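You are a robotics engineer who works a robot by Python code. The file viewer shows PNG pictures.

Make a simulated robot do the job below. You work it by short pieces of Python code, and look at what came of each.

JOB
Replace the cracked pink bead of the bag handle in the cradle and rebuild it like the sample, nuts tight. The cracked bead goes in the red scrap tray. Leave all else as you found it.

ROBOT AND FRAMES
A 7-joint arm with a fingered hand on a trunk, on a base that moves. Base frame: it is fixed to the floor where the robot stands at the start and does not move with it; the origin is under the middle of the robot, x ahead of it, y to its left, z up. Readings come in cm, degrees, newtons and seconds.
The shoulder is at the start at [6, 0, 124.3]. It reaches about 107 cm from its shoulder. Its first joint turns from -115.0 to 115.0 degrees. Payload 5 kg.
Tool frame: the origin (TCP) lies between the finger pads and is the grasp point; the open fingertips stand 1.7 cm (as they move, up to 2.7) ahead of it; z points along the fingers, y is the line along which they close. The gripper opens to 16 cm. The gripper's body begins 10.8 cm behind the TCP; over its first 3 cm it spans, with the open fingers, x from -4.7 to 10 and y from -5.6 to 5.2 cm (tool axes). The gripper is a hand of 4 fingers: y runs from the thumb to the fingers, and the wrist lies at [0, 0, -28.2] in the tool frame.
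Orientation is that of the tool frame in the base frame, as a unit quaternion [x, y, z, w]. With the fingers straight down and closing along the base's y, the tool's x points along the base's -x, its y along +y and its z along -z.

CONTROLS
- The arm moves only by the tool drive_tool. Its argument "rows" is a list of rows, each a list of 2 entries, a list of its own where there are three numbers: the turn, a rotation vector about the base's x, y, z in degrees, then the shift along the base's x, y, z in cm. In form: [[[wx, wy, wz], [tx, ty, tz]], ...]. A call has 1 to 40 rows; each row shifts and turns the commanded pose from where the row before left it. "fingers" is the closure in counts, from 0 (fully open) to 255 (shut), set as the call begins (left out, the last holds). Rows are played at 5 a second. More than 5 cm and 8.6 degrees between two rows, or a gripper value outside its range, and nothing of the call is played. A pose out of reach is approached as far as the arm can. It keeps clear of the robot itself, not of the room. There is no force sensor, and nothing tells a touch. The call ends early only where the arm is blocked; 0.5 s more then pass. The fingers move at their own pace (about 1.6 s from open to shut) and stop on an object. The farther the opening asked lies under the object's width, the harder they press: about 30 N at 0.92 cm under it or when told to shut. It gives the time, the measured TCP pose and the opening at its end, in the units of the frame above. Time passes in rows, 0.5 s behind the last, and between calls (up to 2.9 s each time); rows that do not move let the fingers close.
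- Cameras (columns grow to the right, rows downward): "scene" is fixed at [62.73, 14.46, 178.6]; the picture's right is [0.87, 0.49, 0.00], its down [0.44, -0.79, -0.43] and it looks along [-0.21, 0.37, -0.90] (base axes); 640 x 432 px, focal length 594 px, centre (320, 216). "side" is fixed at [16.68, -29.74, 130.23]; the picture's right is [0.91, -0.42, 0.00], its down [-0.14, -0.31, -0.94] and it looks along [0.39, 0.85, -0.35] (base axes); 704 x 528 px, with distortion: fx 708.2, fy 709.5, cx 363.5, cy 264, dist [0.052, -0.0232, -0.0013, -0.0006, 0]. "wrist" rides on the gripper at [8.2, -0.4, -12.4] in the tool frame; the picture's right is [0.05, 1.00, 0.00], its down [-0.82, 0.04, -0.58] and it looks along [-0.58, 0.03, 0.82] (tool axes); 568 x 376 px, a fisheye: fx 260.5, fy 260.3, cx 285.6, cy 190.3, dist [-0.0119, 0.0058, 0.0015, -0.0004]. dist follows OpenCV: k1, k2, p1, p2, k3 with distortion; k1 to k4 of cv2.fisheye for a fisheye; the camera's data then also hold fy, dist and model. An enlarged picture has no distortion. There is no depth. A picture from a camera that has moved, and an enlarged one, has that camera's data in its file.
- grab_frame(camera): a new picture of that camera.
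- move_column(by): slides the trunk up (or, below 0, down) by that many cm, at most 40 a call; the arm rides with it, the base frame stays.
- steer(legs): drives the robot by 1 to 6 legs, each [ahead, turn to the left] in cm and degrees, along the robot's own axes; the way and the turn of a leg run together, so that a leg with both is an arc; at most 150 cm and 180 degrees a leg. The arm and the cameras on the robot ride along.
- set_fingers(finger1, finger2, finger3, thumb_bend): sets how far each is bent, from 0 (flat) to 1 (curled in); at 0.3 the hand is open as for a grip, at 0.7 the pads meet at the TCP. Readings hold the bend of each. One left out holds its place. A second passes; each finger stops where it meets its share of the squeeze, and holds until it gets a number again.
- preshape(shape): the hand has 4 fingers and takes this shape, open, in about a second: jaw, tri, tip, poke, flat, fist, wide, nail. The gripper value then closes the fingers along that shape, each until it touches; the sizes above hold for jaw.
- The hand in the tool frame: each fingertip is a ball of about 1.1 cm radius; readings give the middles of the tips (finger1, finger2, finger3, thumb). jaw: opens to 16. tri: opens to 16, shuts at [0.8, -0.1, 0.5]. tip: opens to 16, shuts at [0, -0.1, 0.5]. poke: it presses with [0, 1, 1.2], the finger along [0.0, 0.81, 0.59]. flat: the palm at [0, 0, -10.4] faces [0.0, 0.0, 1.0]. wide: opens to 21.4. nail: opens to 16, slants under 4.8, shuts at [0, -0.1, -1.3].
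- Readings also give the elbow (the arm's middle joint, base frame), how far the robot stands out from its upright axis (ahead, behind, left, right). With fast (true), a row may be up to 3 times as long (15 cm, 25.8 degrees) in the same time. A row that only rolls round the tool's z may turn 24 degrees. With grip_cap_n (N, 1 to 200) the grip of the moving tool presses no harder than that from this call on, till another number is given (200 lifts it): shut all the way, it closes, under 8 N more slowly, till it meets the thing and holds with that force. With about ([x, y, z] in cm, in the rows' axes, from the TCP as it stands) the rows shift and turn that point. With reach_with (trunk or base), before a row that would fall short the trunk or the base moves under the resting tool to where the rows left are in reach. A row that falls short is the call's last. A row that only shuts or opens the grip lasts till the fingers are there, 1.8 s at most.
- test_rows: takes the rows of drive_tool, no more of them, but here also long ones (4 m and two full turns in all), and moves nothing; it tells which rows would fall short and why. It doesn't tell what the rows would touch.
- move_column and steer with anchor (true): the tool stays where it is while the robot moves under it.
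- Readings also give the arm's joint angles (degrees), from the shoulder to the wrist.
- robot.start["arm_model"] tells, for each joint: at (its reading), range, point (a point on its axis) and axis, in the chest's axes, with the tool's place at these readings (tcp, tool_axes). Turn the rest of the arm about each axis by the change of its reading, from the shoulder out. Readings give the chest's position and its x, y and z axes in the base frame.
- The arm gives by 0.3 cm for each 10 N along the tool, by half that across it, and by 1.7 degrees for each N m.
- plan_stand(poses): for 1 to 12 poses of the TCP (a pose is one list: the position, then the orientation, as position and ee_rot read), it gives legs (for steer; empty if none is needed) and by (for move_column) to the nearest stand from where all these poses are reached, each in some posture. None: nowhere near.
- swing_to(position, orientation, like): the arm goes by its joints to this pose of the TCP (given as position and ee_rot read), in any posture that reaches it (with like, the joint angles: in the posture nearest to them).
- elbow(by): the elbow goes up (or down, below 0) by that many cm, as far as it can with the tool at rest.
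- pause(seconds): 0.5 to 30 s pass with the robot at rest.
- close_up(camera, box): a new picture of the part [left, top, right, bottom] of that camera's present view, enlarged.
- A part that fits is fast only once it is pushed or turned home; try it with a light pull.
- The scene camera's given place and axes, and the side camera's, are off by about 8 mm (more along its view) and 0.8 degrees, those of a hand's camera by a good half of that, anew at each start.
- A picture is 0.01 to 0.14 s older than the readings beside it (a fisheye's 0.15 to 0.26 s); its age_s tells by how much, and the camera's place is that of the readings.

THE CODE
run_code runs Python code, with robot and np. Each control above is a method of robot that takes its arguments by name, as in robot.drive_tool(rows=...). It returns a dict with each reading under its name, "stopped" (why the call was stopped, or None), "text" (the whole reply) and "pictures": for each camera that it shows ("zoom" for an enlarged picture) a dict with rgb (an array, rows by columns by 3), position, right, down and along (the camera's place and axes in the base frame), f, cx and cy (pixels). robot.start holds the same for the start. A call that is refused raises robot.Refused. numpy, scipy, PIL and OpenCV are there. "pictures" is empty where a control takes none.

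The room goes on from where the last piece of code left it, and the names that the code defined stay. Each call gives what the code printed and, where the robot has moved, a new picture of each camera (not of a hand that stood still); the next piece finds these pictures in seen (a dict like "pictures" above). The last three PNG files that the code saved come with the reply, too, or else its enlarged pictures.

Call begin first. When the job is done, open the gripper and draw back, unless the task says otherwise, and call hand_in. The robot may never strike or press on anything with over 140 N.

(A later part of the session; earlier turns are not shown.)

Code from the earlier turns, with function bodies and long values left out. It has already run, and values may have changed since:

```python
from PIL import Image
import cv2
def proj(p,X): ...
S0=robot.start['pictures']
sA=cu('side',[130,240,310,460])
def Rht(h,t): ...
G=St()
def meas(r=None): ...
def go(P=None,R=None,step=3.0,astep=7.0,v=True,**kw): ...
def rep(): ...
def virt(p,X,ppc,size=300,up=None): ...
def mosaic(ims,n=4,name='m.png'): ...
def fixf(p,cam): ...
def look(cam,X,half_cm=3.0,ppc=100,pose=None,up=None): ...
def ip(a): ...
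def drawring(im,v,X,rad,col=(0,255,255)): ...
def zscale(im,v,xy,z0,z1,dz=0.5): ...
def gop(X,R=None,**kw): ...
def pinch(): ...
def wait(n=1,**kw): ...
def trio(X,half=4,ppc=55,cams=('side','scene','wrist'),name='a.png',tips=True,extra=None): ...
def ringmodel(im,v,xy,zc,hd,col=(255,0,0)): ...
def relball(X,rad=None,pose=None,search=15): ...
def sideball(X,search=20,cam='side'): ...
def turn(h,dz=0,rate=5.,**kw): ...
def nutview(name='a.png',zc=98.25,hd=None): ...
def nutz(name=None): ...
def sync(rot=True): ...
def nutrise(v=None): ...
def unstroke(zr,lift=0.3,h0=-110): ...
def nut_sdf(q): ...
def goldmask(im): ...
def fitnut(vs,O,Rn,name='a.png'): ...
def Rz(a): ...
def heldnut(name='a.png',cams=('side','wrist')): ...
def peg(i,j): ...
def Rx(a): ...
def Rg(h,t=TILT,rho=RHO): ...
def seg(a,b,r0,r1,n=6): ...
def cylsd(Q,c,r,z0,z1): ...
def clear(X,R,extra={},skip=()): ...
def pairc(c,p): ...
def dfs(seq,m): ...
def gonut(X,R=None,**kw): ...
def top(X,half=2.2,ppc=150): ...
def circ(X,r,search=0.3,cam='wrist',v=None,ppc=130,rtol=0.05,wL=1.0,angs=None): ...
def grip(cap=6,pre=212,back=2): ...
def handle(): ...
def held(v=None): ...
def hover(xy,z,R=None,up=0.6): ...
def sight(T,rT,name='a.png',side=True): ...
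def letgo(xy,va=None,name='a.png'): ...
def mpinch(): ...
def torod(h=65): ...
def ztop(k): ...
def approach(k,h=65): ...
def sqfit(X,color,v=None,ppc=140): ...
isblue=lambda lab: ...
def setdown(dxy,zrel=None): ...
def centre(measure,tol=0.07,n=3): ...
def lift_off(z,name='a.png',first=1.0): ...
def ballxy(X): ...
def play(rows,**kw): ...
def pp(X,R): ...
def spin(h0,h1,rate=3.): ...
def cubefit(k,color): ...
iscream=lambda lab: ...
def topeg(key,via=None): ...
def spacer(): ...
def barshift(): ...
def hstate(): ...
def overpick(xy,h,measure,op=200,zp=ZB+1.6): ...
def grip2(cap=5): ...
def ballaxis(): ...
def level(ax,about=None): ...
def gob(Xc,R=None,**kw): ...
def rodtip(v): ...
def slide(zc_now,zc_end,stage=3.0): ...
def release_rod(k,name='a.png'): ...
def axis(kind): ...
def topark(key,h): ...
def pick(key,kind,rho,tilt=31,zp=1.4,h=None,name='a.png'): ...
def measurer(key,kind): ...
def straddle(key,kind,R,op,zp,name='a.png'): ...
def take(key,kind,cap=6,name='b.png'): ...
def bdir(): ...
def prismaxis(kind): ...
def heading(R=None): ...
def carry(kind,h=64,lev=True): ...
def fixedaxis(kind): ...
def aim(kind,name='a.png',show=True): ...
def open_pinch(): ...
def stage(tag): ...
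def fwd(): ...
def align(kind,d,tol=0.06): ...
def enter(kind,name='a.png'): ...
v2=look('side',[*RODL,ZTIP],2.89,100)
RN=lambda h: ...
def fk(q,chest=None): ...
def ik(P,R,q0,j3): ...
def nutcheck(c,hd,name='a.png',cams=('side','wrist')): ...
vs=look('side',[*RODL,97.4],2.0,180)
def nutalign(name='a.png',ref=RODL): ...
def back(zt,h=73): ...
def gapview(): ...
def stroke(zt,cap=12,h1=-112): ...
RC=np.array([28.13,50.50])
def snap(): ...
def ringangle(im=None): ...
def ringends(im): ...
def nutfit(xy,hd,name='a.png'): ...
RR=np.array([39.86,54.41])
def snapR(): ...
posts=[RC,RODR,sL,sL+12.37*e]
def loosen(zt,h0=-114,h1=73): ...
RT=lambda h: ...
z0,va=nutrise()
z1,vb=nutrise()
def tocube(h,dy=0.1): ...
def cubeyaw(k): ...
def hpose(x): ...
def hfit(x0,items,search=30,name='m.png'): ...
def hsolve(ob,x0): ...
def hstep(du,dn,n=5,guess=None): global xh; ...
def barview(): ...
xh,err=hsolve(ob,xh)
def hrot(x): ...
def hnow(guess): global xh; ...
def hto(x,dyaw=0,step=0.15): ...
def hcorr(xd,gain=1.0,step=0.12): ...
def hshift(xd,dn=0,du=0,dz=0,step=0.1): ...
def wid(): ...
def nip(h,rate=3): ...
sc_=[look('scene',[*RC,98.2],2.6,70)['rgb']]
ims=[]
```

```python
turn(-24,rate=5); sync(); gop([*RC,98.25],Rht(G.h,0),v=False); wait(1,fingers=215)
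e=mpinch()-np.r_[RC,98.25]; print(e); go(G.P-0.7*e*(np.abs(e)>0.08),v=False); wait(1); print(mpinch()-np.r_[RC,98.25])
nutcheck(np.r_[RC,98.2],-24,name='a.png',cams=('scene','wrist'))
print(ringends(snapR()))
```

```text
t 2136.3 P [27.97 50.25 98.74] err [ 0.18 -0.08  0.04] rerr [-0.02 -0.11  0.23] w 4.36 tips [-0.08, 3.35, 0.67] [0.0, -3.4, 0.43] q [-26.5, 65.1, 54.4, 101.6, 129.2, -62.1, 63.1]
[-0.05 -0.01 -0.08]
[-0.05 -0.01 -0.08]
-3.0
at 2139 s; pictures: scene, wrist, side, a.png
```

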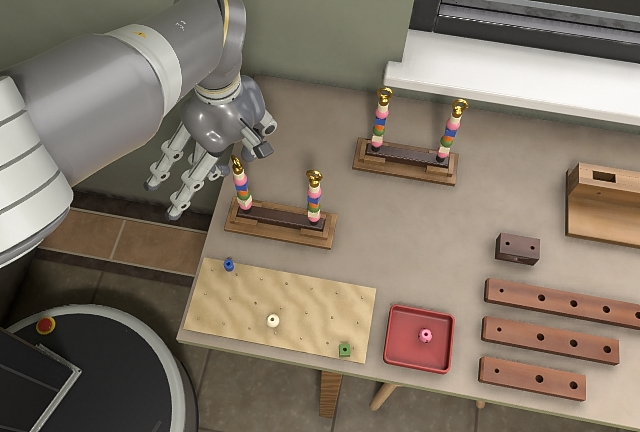

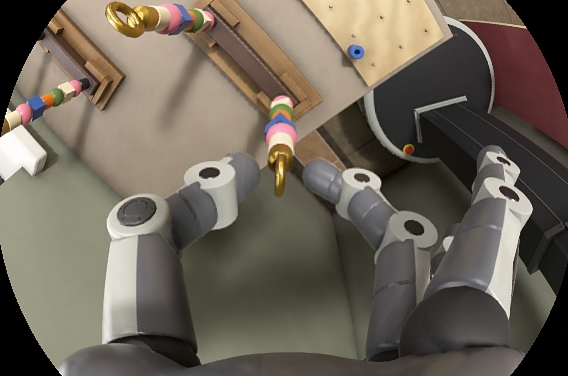

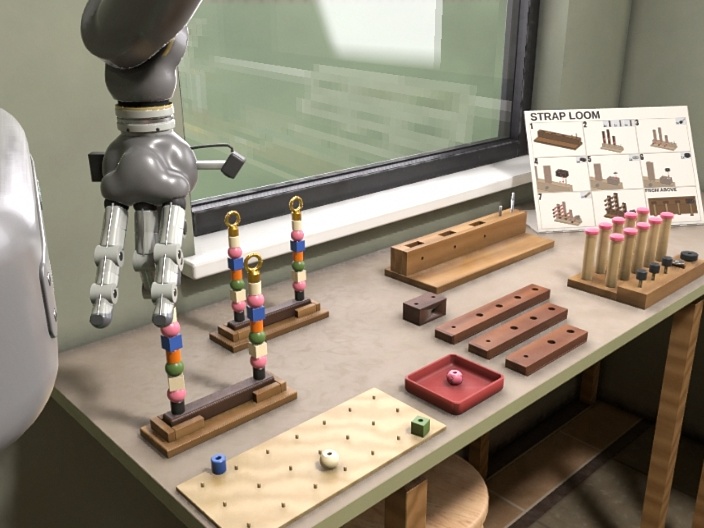

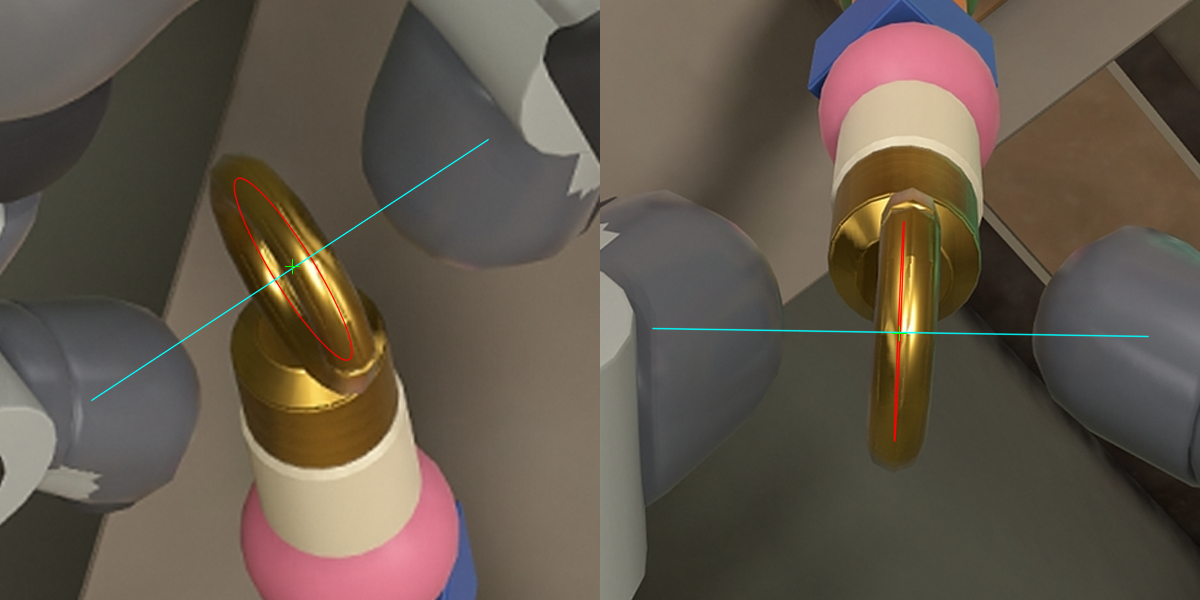

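```python
wait(1,fingers=228); wait(3,fingers=255,grip_cap_n=20); rep()
ims=[snapR()]; print(ringends(ims[0]))
for h in (-32,-40,-48,-56,-64):
    a=nip(h,2.7)
    if a>=16 or not np.isfinite(a): break
mosaic(ims,3,'a.png')
```

```text
t 2141.7 P [27.96 50.37 98.76] err [-0.11  0.01  0.04] rerr [-0.25 -0.06 -0.01] w 0.03 tips [-0.07, 0.81, 0.73] [-0.02, -1.19, 0.38] q [-26.8, 65.3, 54.3, 101.1, 129.5, -62.3, 62.9]
-3.9
t 2142.8 P [27.93 50.38 98.76] err [-0.12  0.01  0.04] rerr [ 0.   -0.   -0.16] w 0.03 tips [-0.07, 0.81, 0.73] [-0.02, -1.19, 0.38] q [-27.8, 63.9, 52.6, 101.3, 130.5, -60.3, 69.8]
hand -32 a 3.4 ring -25.5 (array([-0.  , -0.02,  0.61]), array([0.  , 0.03, 0.98]))
t 2144.0 P [27.86 50.47 98.59] err [-0.17  0.08 -0.13] rerr [-0.18  0.19  0.27] w 0.03 tips [-0.07, 0.81, 0.73] [-0.02, -1.19, 0.38] q [-28.6, 63.4, 51.5, 100.9, 131.8, -59.6, 76.4]
hand -40 a 9.5 ring -26.2 (array([-0.01, -0.01,  0.6 ]), array([-0.01,  0.01,  0.98]))
t 2144.8 P [27.84 50.47 98.59] err [-0.18  0.07 -0.13] rerr [-0.41 -0.07  0.46] w 0.03 tips [-0.07, 0.81, 0.73] [-0.02, -1.19, 0.38] q [-29.9, 62.2, 49.6, 101.0, 133.0, -58.2, 83.2]
hand -48 a 13.7 ring -29.2 (array([ 0.  , -0.01,  0.6 ]), array([0.  , 0.03, 0.98]))
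t 2146.0 P [27.82 50.5  98.59] err [-0.19  0.08 -0.13] rerr [-0.36  0.06  0.56] w 0.03 tips [0.01, 0.66, 0.62] [-0.02, -1.19, 0.38] q [-30.9, 61.2, 48.0, 100.9, 134.6, -56.6, 89.4]
hand -56 a 15.9 ring -34.6 (array([-0.  , -0.01,  0.61]), array([0.  , 0.01, 0.98]))
t 2147.2 P [27.83 50.46 98.74] err [-0.17  0.03  0.02] rerr [-0.39  0.24  0.66] w 0.03 tips [0.01, 0.66, 0.62] [-0.02, -1.19, 0.38] q [-31.5, 60.7, 47.0, 100.7, 135.4, -55.8, 96.4]
hand -64 a 16.7 ring -41.6 (array([ 0.01, -0.02,  0.59]), array([0.  , 0.03, 0.98]))
at 2147 s; pictures: scene, wrist, side, a.png
```

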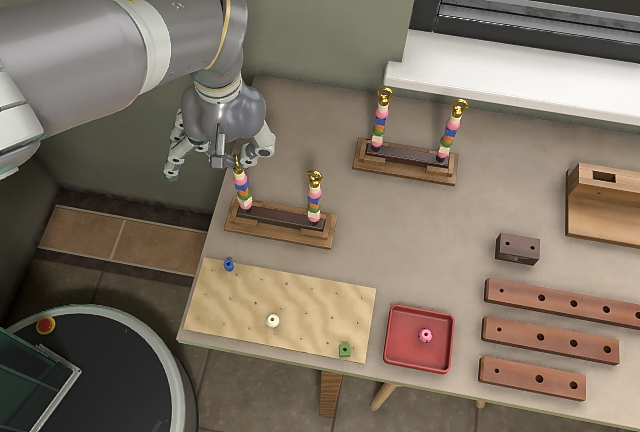

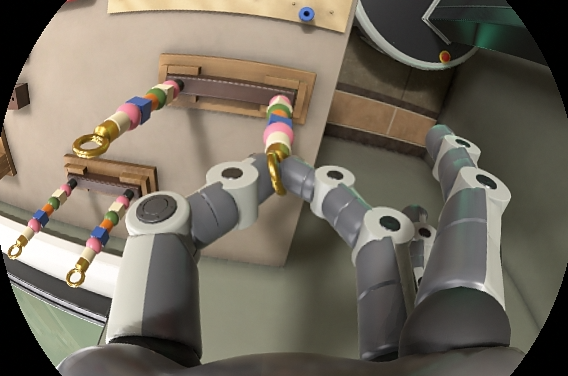

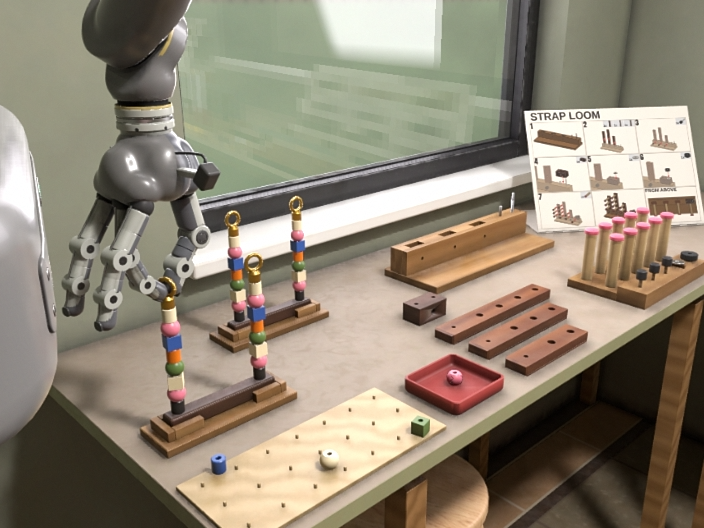

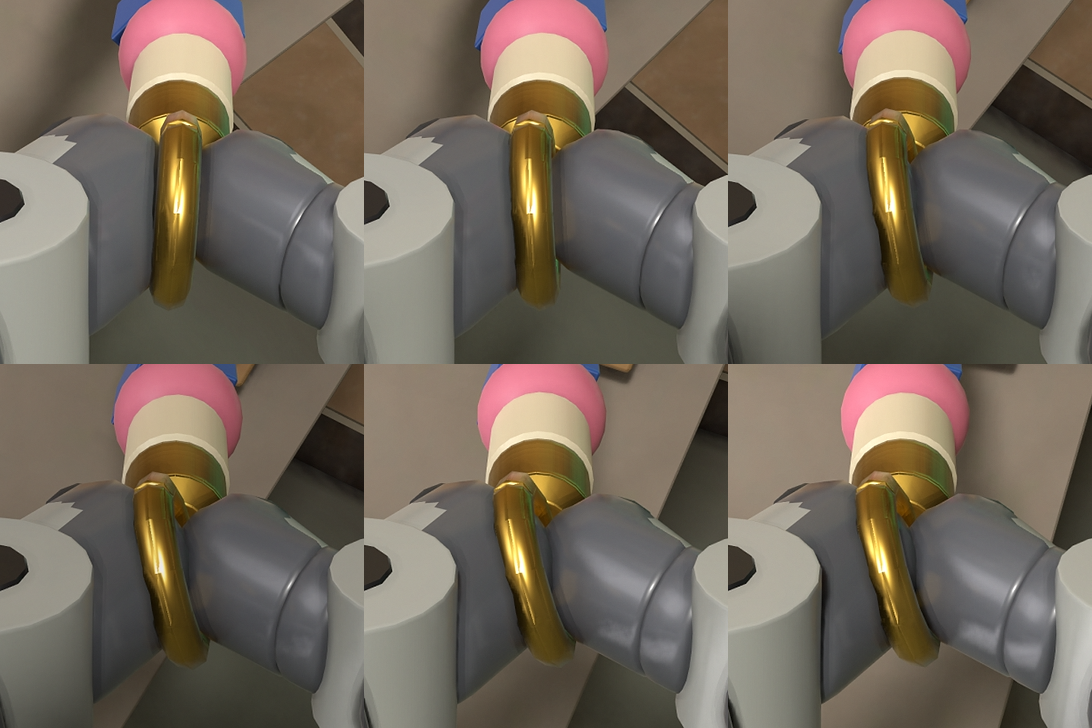

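```python
turn(-42,rate=4); wait(2,fingers=200); sync(); print('free ring',ringends(snapR()))
gop([*RC,98.25],Rht(G.h,0),v=False); wait(1,fingers=215)
e=mpinch()-np.r_[RC,98.25]; go(G.P-0.7*e*(np.abs(e)>0.08),v=False)
cu0=[cubeyaw(2),cubeyaw(5)]
wait(1,fingers=228); wait(3,fingers=255,grip_cap_n=20)
ims=[]
for h in (-18,2,22,42,58,73):
    a=nip(h,5)
    if not np.isfinite(a): break
wait(2,fingers=190); print('free ring',G.h+(ringends(snapR())+2.1)/0.84, nutrise()[0], hstate())
mosaic(ims,3,'a.png'); mosaic(cu0+[cubeyaw(2),cubeyaw(5)],4,'c.png')
```

```text
t 2148.8 P [27.98 50.4  98.68] err [-0.05  0.01 -0.04] rerr [-0.3   0.49 -0.35] w 0.03 tips [-0.04, 0.79, 0.74] [-0.05, -1.07, 0.27] q [-28.7, 63.3, 51.0, 100.7, 132.5, -59.2, 78.2]
free ring -2.1
t 2157.6 P [28.06 50.35 98.86] err [-0.12  0.05  0.14] rerr [-0.24 -0.08 -0.42] w 0.0 tips [-0.01, 0.6, 0.5] [0.04, -1.23, 0.4] q [-26.0, 66.2, 55.5, 101.1, 128.7, -63.6, 58.2]
hand -18 a -15.6 ring -34.1 (array([-0.05,  0.01,  0.6 ]), array([ 0.04, -0.01,  0.98]))
t 2158.8 P [28.14 50.21 98.9 ] err [-0.09 -0.08  0.18] rerr [-0.23  0.23 -0.17] w 0.0 tips [-0.01, 0.6, 0.5] [0.04, -1.23, 0.4] q [-23.8, 69.2, 59.2, 101.0, 126.8, -67.8, 40.4]
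hand 2 a -14.8 ring -13.1 (array([-0.05,  0.01,  0.61]), array([ 0.03, -0.03,  0.98]))
t 2160.0 P [28.16 50.22 98.89] err [-0.12 -0.08  0.17] rerr [-0.47  0.03 -0.21] w 0.0 tips [-0.01, 0.6, 0.5] [0.04, -1.23, 0.4] q [-22.2, 72.1, 62.5, 100.8, 124.8, -72.1, 22.9]
hand 22 a -14.1 ring 7.7 (array([-0.09, -0.01,  0.59]), array([-0.06,  0.  ,  0.98]))
t 2161.2 P [28.28 50.35 98.88] err [-0.04  0.02  0.16] rerr [-0.35 -0.38  0.09] w 0.0 tips [-0.01, 0.6, 0.5] [0.04, -1.23, 0.4] q [-20.7, 75.0, 65.5, 101.0, 122.6, -75.8, 5.0]
hand 42 a -11.5 ring 30.8 (array([-0.08, -0.01,  0.6 ]), array([-0.05,  0.  ,  0.97]))
t 2162.2 P [28.33 50.38 98.93] err [-0.02  0.02  0.21] rerr [-0.29 -0.42 -0.36] w 0.0 tips [-0.01, 0.6, 0.5] [0.04, -1.23, 0.4] q [-20.0, 76.7, 67.3, 100.9, 121.5, -78.0, -9.2]
hand 58 a -12.2 ring 46.0 (array([-0.09, -0.  ,  0.59]), array([-0.06,  0.03,  0.98]))
t 2163.1 P [28.35 50.42 98.92] err [-0.02  0.03  0.2 ] rerr [ 0.02 -0.41 -0.25] w 0.0 tips [-0.01, 0.6, 0.5] [0.04, -1.23, 0.4] q [-19.0, 79.1, 69.5, 101.0, 120.0, -80.7, -23.0]
hand 73 a -11.7 ring 61.6 (array([-0.1 , -0.01,  0.61]), array([-0.07,  0.03,  0.98]))
free ring 67.64285714285714 99.53951095549175 (array([-0.09, -0.02,  0.58]), array([-0.04, -0.04,  0.96]))
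at 2165 s; pictures: scene, wrist, side, a.png, c.png
```

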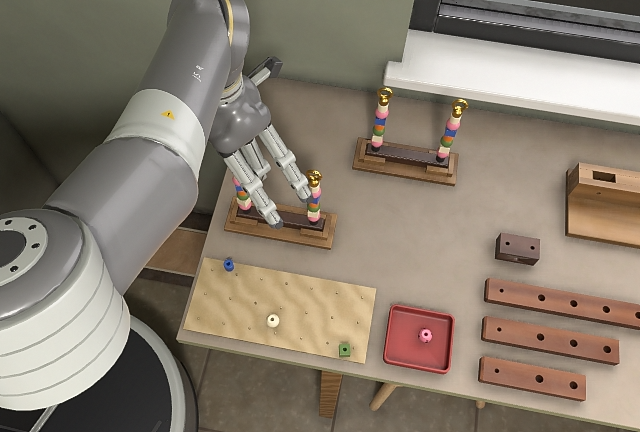

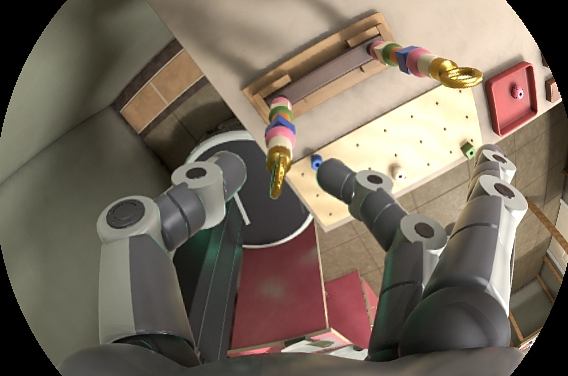

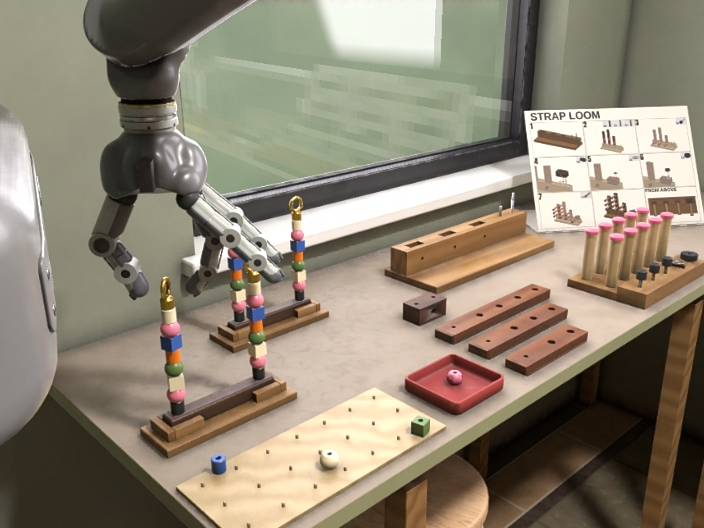

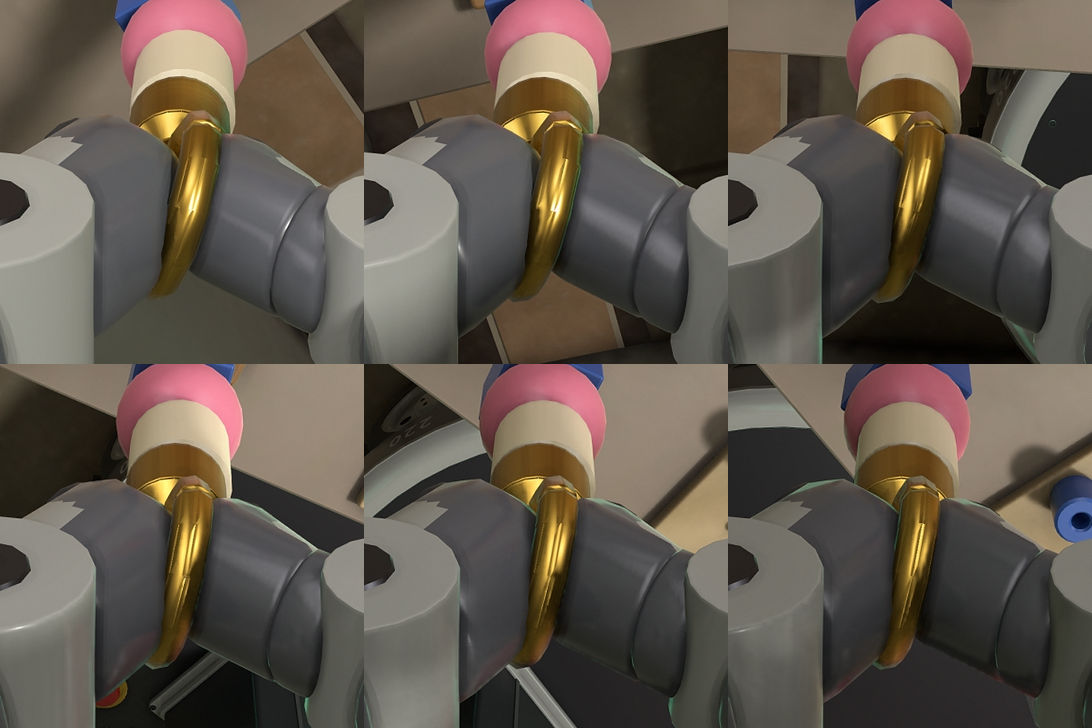

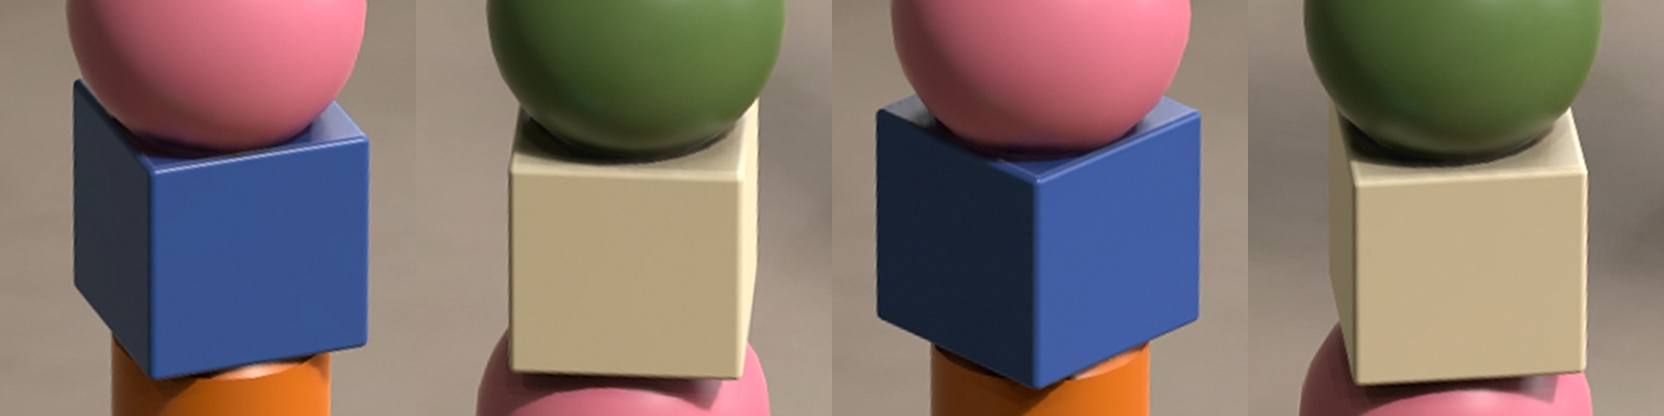

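```python
turn(67); sync(); gop([*RC,98.25],Rht(G.h,0),v=False); wait(1,fingers=215)
e=mpinch()-np.r_[RC,98.25]; go(G.P-0.7*e*(np.abs(e)>0.08),v=False)
wait(1,fingers=228); wait(3,fingers=255,grip_cap_n=20)
ims=[]
for h in (42,22,10,2):
    a=nip(h,4)
    if not np.isfinite(a) or G.h+(a+2.1)/0.84<20: break
turn(18,rate=4); wait(2,fingers=185); print('free ring',G.h+(ringends(snapR())+2.1)/0.84)
turn(-60,rate=8); sync()
def ispic(v): return isinstance(v,dict) and 'rgb' in v and 'position' in v
L=[]
for k,v in list(globals().items()):
    if ispic(v): L.append((k,v))
    elif isinstance(v,(list,tuple)):
        for i,w in enumerate(v):
            if ispic(w): L.append((f'{k}[{i}]',w))
    elif isinstance(v,dict) and k!='seen':
        for i,w in v.items():
            if ispic(w): L.append((f'{k}[{i}]',w))
for k,v in L: 
    if np.linalg.norm(np.array(v['position'])-[16.8,-29.6,130.2])<1.5: print(k,v['rgb'].shape,round(float(v['f'])),np.round(proj(v,np.r_[RC,97])))
```

```text
t 2165.6 P [28.25 50.45 98.88] err [-0.11  0.07  0.16] rerr [ 0.16 -0.03  0.16] w 4.01 tips [-0.03, 3.01, 0.72] [0.0, -3.38, 0.34] q [-18.7, 78.9, 69.3, 101.3, 120.1, -80.0, -17.9]
t 2172.4 P [28.13 50.33 98.69] err [-0.1  -0.06 -0.03] rerr [ 0.02 -0.36  0.45] w 0.01 tips [0.02, 0.82, 0.53] [0.01, -1.12, 0.38] q [-20.5, 75.0, 65.6, 101.4, 121.9, -75.2, 4.7]
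hand 42 a 8.2 ring 54.3 (array([-0.03, -0.04,  0.58]), array([-0.05, -0.01,  0.96]))
t 2173.8 P [28.09 50.27 98.7 ] err [-0.1  -0.09 -0.02] rerr [-0.38 -0.43  0.15] w 0.01 tips [0.04, 0.73, 0.52] [0.01, -1.12, 0.38] q [-22.2, 72.1, 62.5, 101.1, 124.3, -71.9, 23.1]
hand 22 a 8.0 ring 34.0 (array([-0.03, -0.04,  0.58]), array([-0.05, -0.01,  0.98]))
t 2174.7 P [28.09 50.26 98.7 ] err [-0.07 -0.09 -0.02] rerr [-0.55 -0.28  0.55] w 0.01 tips [0.04, 0.83, 0.44] [0.01, -1.12, 0.38] q [-23.6, 70.1, 60.3, 100.9, 125.9, -69.6, 33.1]
hand 10 a 8.0 ring 22.0 (array([-0.02, -0.04,  0.58]), array([-0.04,  0.  ,  0.98]))
t 2175.6 P [27.98 50.12 98.8 ] err [-0.16 -0.23  0.08] rerr [-0.22 -0.35  0.52] w 0.01 tips [0.04, 0.83, 0.44] [0.01, -1.12, 0.38] q [-23.8, 69.3, 59.3, 101.5, 125.6, -67.8, 40.8]
hand 2 a 9.5 ring 15.8 (array([-0.02, -0.04,  0.58]), array([-0.04,  0.  ,  0.98]))
t 2176.9 P [28.08 50.21 98.85] err [-0.1  -0.15  0.13] rerr [-0.47  0.04  0.06] w 0.01 tips [0.0, 0.71, 0.47] [-0.02, -1.04, 0.34] q [-22.7, 71.5, 61.5, 100.8, 125.1, -70.8, 26.0]
free ring 15.380952380952381
t 2181.1 P [28.02 50.38 98.72] err [ 0.02 -0.04 -0.  ] rerr [ 0.04 -0.16 -0.  ] w 4.37 tips [0.07, 3.18, 0.63] [-0.02, -3.4, 0.37] q [-31.0, 60.4, 47.4, 101.5, 134.2, -55.3, 93.9]
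z3 (525, 704, 3) 2662 [ -9. 207.]
S0[side] (528, 704, 3) 708 [169. 300.]
sA (525, 704, 3) 1697 [229. 144.]
sB (525, 704, 3) 1726 [ -4. -40.]
v2 (578, 578, 3) 8744 [291. 276.]
sd (528, 704, 3) 708 [169. 300.]
vs (720, 720, 3) 15704 [364. 424.]
va (704, 704, 3) 9589 [354. 412.]
vb (704, 704, 3) 9589 [354. 412.]
sBf (525, 704, 3) 1726 [ -9. -48.]
TA (684, 684, 3) 3906 [-1341.   -32.]
vref (320, 320, 3) 7533 [ 162. -971.]
at 2181 s; pictures: scene, wrist, side, 3597_zoom.png, 3598_zoom.png, 3601_zoom.png
```

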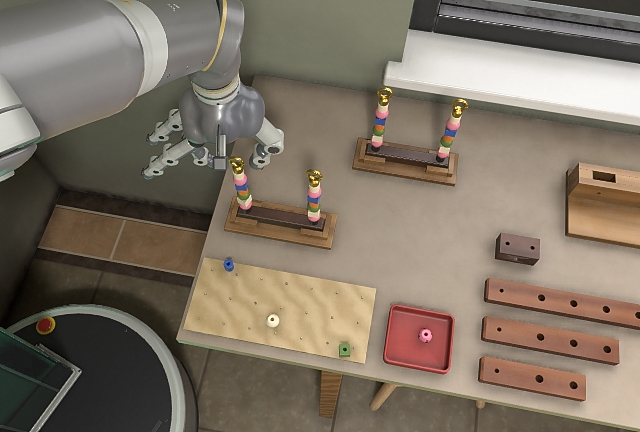

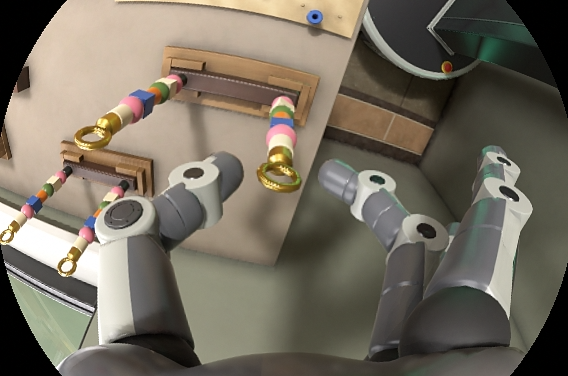

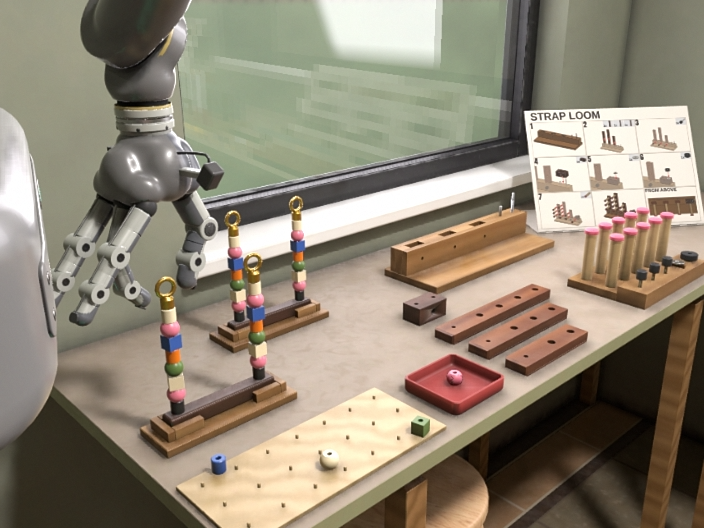

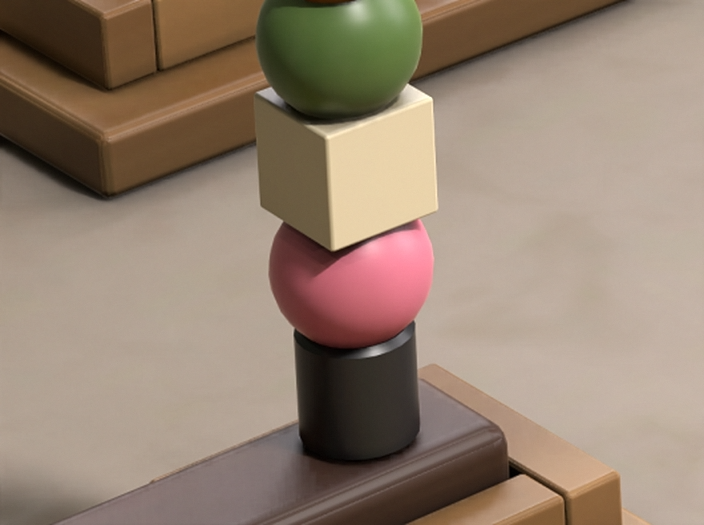

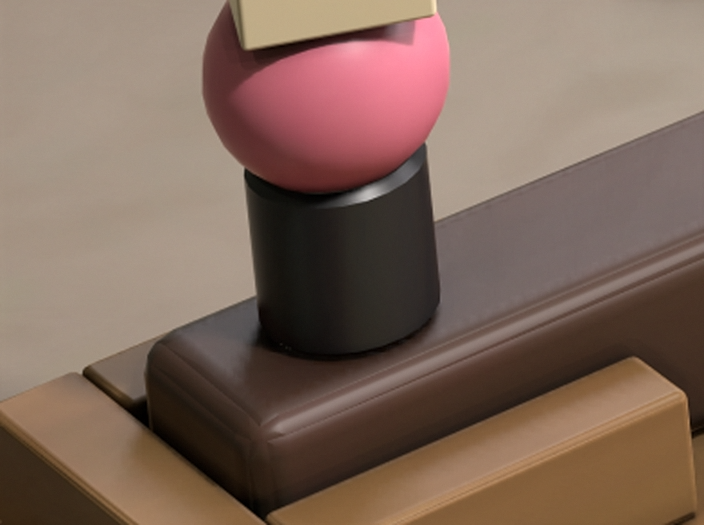

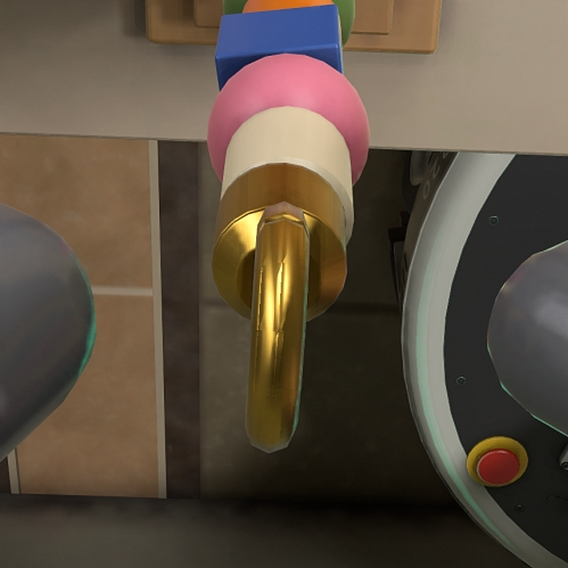

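```python
pA=fixf(sA,'side') if False else sA
print(sA['position'],sA['right'],sA['along'],sA['cx'],sA['cy'],sA['f'])
print(S0['side']['right'],S0['side']['along'])
A0=fixf(sA,'side')
def pair(X,half=2.2,ppc=100,src=A0):
    a=virt(src,X,ppc,size=int(2*half*ppc),up=[0,0,1])['rgb']; b=look('side',X,half,ppc)['rgb']; return a,b
def shift(a,b,box,m=25):
    x0,y0,x1,y1=box
    f=lambda im:cv2.GaussianBlur(cv2.cvtColor(im,cv2.COLOR_RGB2LAB).astype(np.float32),(0,0),3)
    A,Bb=f(a),f(b); r=cv2.matchTemplate(Bb[y0-m:y1+m,x0-m:x1+m],A[y0:y1,x0:x1],cv2.TM_CCOEFF_NORMED); _,q,_,(x,y)=cv2.minMaxLoc(r)
    sp=lambda l,c,rr:(l-rr)/(2*(l-2*c+rr))
    return np.round([x-m+sp(r[y,x-1],r[y,x],r[y,x+1]),y-m+sp(r[y-1,x],r[y,x],r[y+1,x]),q],2)
ims=[]
for nm,X,box in [('Lnut',np.r_[RC,97.6],(70,40,370,380)),('Lbar',np.r_[RC,81.6],(60,160,380,330)),('Rnut',np.r_[RR,97.6],(130,40,370,380)),('Rbar',np.r_[RR,81.6],(60,160,380,330))]:
    a,b=pair(X); print(nm,shift(a,b,box)); ims+=[a,b]
mosaic(ims,4,'a.png')
mosaic([cv2.resize(v['rgb'],(400,400)) for v in (v2,vs,va,vb)],4,'b.png')
```

```text
[ 16.68 -29.74 130.23] [ 0.91 -0.42  0.  ] [ 0.39  0.85 -0.35] 693.9 57.3 1697.4
[ 0.91 -0.42  0.  ] [ 0.39  0.85 -0.35]
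Lnut [-0.65 -0.96  0.95]
Lbar [-4.93  1.14  0.98]
Rnut [0.35 0.22 0.96]
Rbar [-5.69  4.11  0.98]
at 2181 s; pictures: a.png, b.png
```

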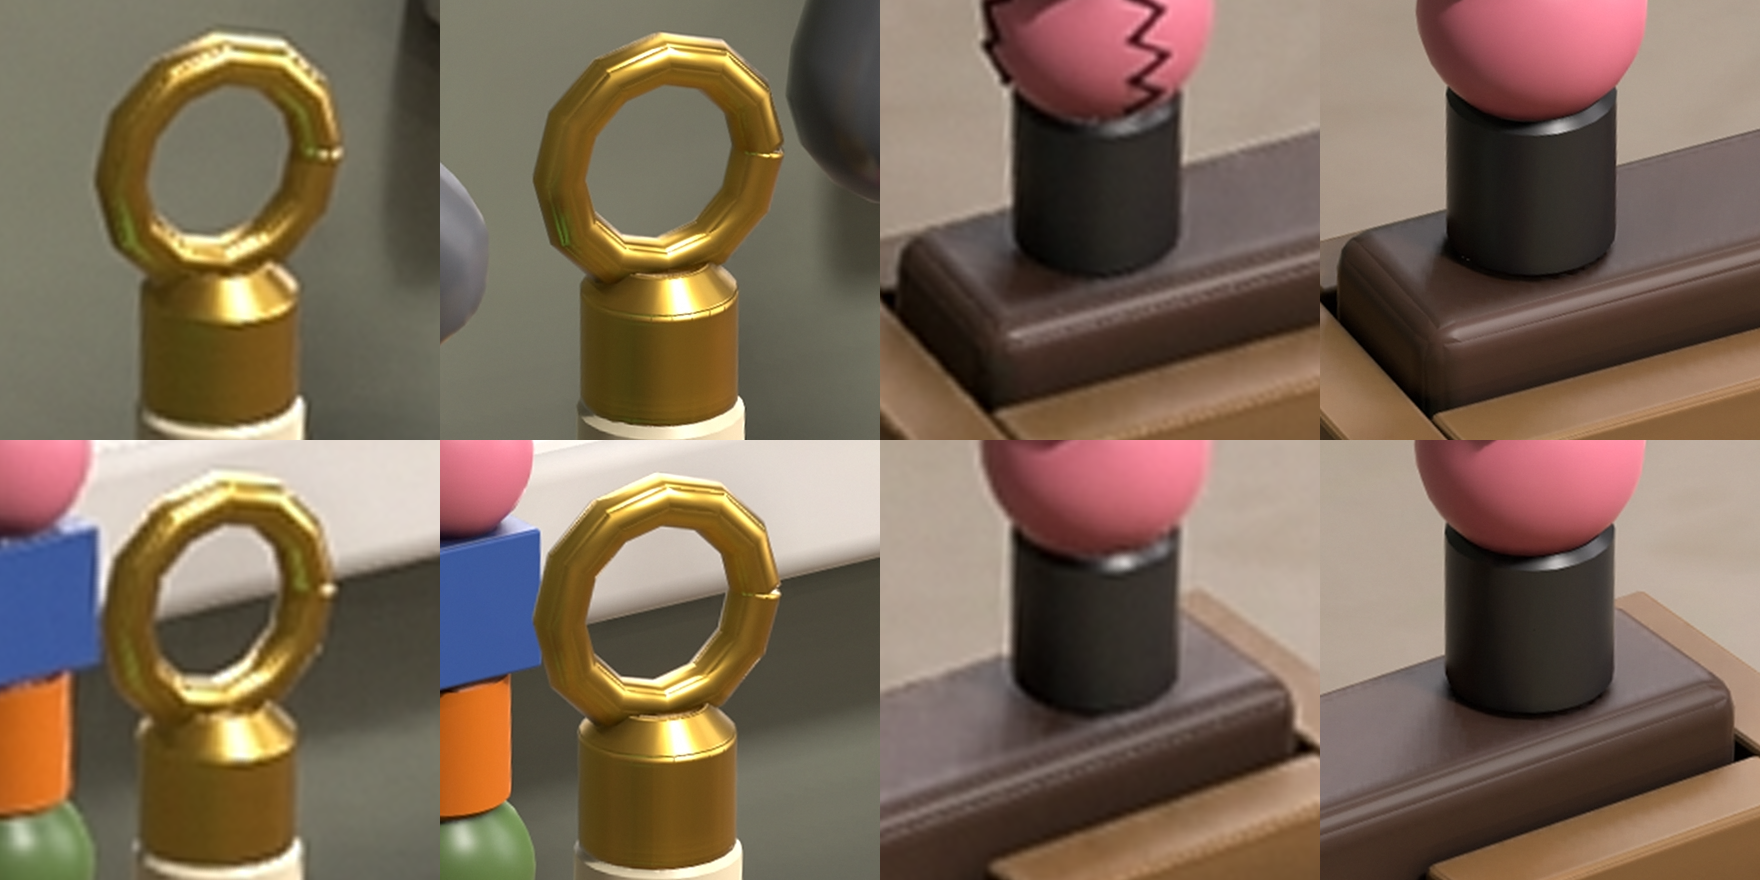

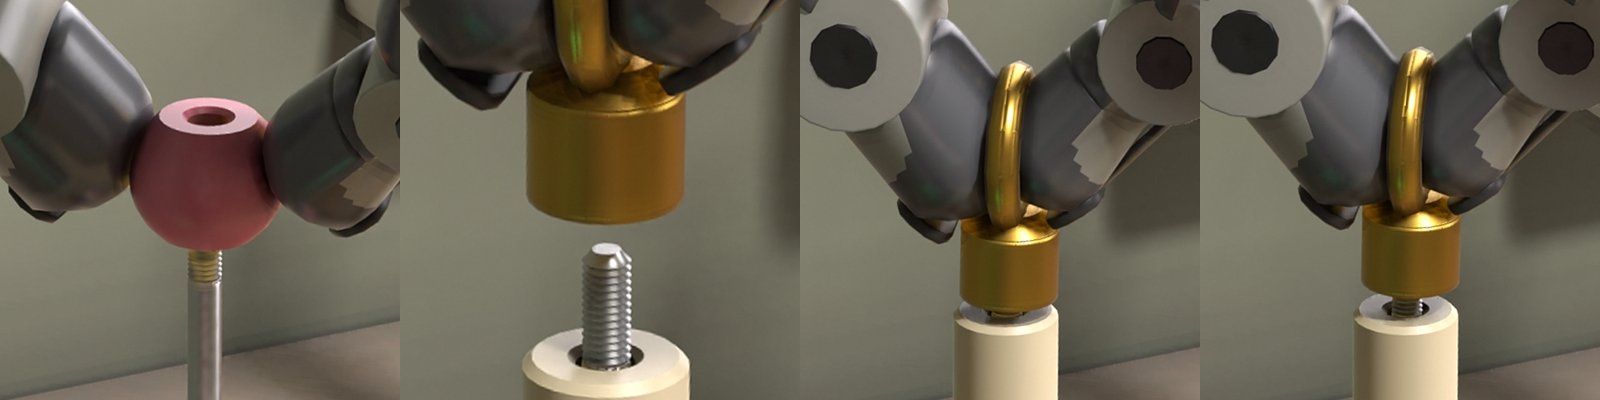

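```python
def regrip(h,cap=20,z=98.25):
    turn(h,rate=8); sync(); gop([*RC,z],Rht(G.h,0),v=False); wait(1,fingers=215)
    e=mpinch()-np.r_[RC,z]; go(G.P-0.7*e*(np.abs(e)>0.08),v=False)
    wait(1,fingers=228); wait(3,fingers=255,grip_cap_n=cap)
def letring(hr):
    turn(hr,rate=4); wait(2,fingers=190); r=G.h+(ringends(snapR())+2.1)/0.84; print('free ring',round(r,1),hstate()); return r
ims=[]
regrip(15)
for h in (-20,-45,-65):
    a=nip(h,5)
    if not np.isfinite(a) or a>22: break
rg=letring(round(G.h+(a+2.1)/0.84) if np.isfinite(a) else G.h)
regrip(round(rg))
for h in (-80,-98,-114):
    a=nip(h,4)
    if not np.isfinite(a) or a>22: break
rg=letring(round(G.h+(a+2.1)/0.84) if np.isfinite(a) else G.h)
mosaic(ims,3,'a.png'); mosaic([cubeyaw(2),cubeyaw(5)],2,'c.png')
```

```text
t 2183.5 P [28.1  50.3  98.78] err [-0.07 -0.06  0.06] rerr [ 0.01 -0.11  0.17] w 4.37 tips [0.07, 3.18, 0.63] [-0.02, -3.4, 0.37] q [-22.2, 71.5, 61.9, 101.4, 124.3, -70.5, 29.3]
t 2190.2 P [28.15 50.26 98.63] err [ 0.07 -0.18 -0.09] rerr [-0.27 -0.19  0.42] w 0.01 tips [0.03, 0.8, 0.6] [0.05, -1.02, 0.33] q [-26.0, 66.4, 55.5, 101.2, 128.2, -63.7, 59.9]
hand -20 a 14.8 ring 0.1 (array([ 0.02, -0.02,  0.59]), array([0.  , 0.01, 0.98]))
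t 2192.0 P [27.92 50.33 98.73] err [-0.1  -0.15  0.01] rerr [-0.15 -0.06  0.59] w 0.01 tips [-0.03, 0.76, 0.56] [0.05, -1.02, 0.33] q [-28.7, 62.9, 51.0, 101.2, 131.9, -59.0, 80.9]
hand -45 a 15.9 ring -23.6 (array([ 0.03, -0.02,  0.59]), array([0.  , 0.03, 0.98]))
t 2193.1 P [27.79 50.56 98.63] err [-0.2   0.04 -0.09] rerr [-0.19  0.12  0.32] w 0.01 tips [-0.03, 0.76, 0.56] [0.05, -1.02, 0.33] q [-31.7, 60.2, 46.6, 100.8, 135.9, -55.3, 97.3]
hand -65 a 16.3 ring -43.1 (array([ 0.02, -0.03,  0.59]), array([0.  , 0.01, 0.98]))
t 2195.4 P [27.89 50.42 98.58] err [-0.14 -0.05 -0.14] rerr [-0.45  0.42 -0.07] w 0.01 tips [-0.08, 0.82, 0.73] [0.0, -1.05, 0.35] q [-28.6, 63.5, 51.5, 100.5, 132.5, -60.0, 79.3]
free ring -41.8 (array([-0.04,  0.01,  0.6 ]), array([-0.01,  0.01,  0.98]))
t 2198.0 P [27.92 50.48 98.81] err [-0.11  0.01  0.09] rerr [-0.15 -0.07 -0.2 ] w 3.9 tips [-0.03, 3.15, 0.74] [0.01, -3.27, 0.45] q [-28.6, 63.2, 51.5, 101.1, 131.6, -59.6, 79.0]
t 2206.2 P [28.24 50.69 98.81] err [0.36 0.22 0.03] rerr [ 0.6  -1.25  0.46] w 0.05 tips [-0.01, 0.53, 0.31] [0.0, -0.85, 0.14] q [-34.2, 58.0, 43.0, 101.5, 136.1, -51.5, 111.1]
hand -80 a nan ring nan (array([-0.02,  0.08,  0.21]), array([-0.17,  0.4 ,  0.96]))
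Traceback (most recent call last):
  File "code249", line 17, in <module>
    rg=letring(round(G.h+(a+2.1)/0.84) if np.isfinite(a) else G.h)
  File "code249", line 6, in letring
    turn(hr,rate=4); wait(2,fingers=190); r=G.h+(ringends(snapR())+2.1)/0.84; print('free ring',round(r,1),hstate()); return r
    ~~~~^^^^^^^^^^^
  File "code21", line 9, in turn
    play(rows,**kw); G.h=h; rep()
    ~~~~^^^^^^^^^^^
  File "code61", line 11, in play
    return r
           ^
UnboundLocalError: cannot access local variable 'r' where it is not associated with a value
at 2206 s; pictures: scene, wrist, side, 3643_zoom.png, 3644_zoom.png, 3645_zoom.png
```

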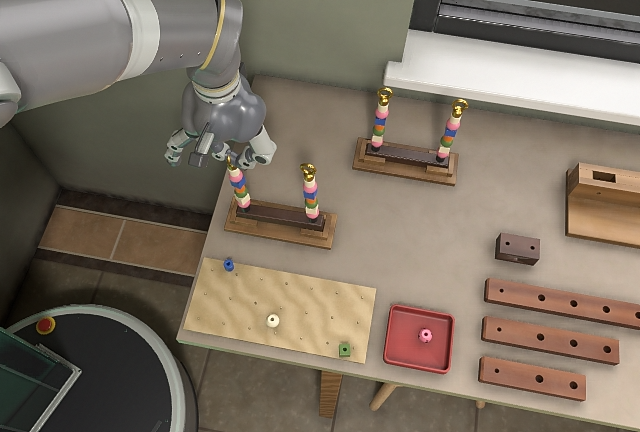

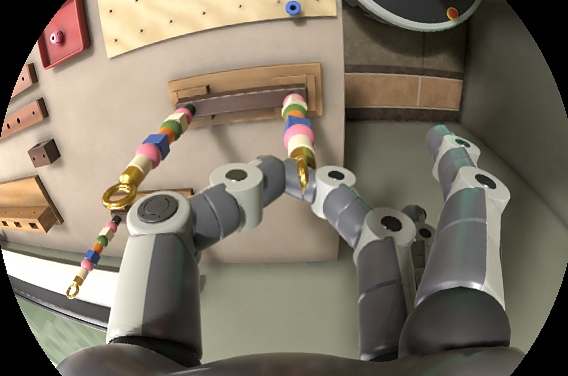

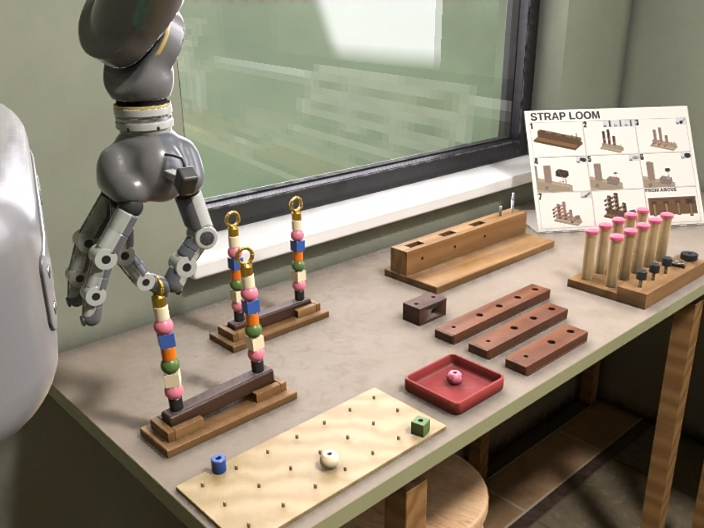

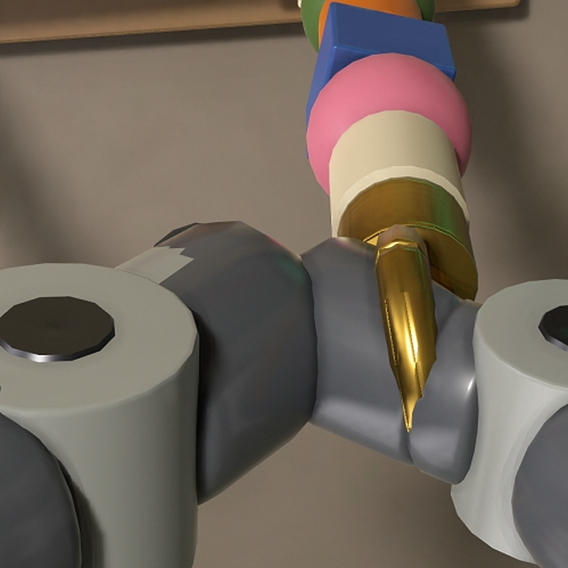

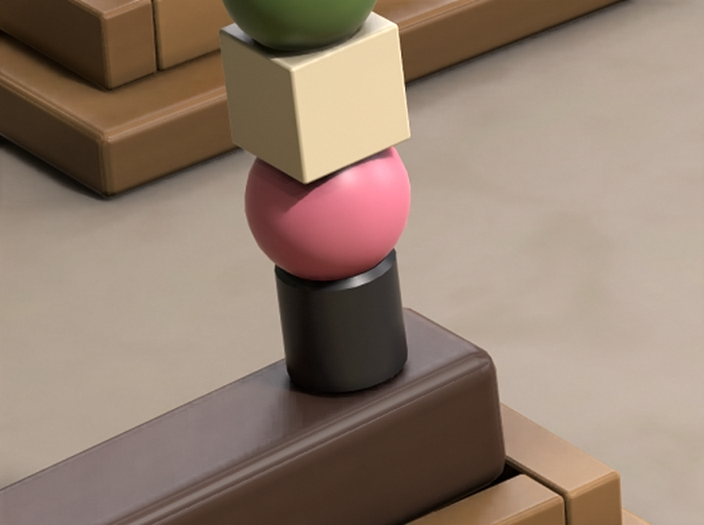

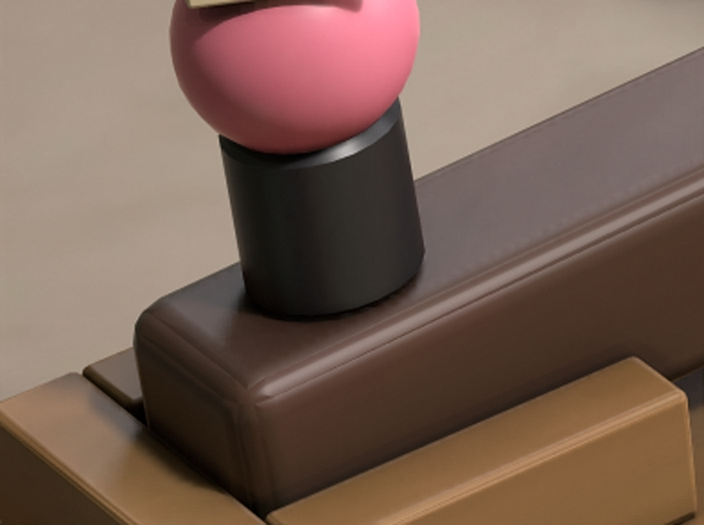

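```python
G.h=-80
print(G.r['bend'],G.r['fingertips'],G.r['gripper_width'])
wait(2); rep(); print(G.r['bend'])
IT3=[('pinkR','side'),('lowR','side'),('pinkL','side'),('lowL','side'),('pinkR','scene'),('lowR','scene'),('pinkL','scene'),('lowL','scene'),('pinkL','wrist'),('lowR','wrist')]
IT2=IT3
hnow([-3.8,0,0,0,0,1.25])
X=hpose(xh)(np.r_[RC,98.2]); Pm,Rm=meas(); print('ring',X,'tool',Rm.T@(X-Pm))
mosaic([look('side',X,4,90)['rgb'],look('scene',X,4,90)['rgb']],2,'a.png')
Image.fromarray(look('wrist',X,4,110)['rgb']).save('b.png')
```

```text
[0.27, 0.73, 0.28, 0.71] [[2.98, 9.45, 0.42], [-0.01, 0.53, 0.31], [-2.98, 9.39, 0.4], [0.0, -0.85, 0.14]] 0.05
t 2206.7 P [28.27 50.74 98.8 ] err [0.39 0.27 0.02] rerr [ 0.42 -1.1  -0.02] w 0.0 tips [-0.01, 0.53, 0.31] [0.0, -0.85, 0.14] q [-34.3, 58.1, 42.9, 101.2, 136.4, -51.8, 111.5]
[0.27, 0.73, 0.28, 0.72]
pose [-2.57 -1.    0.02 -0.1  -0.02  1.15] err 0.05 left bottom [-0.09 -0.03  0.52] right bottom [-0.1  -0.02  1.08]
ring [27.16 50.48 98.7 ] tool [0.06 1.14 0.08]
at 2207 s; pictures: scene, wrist, side, m.png, a.png, b.png
```

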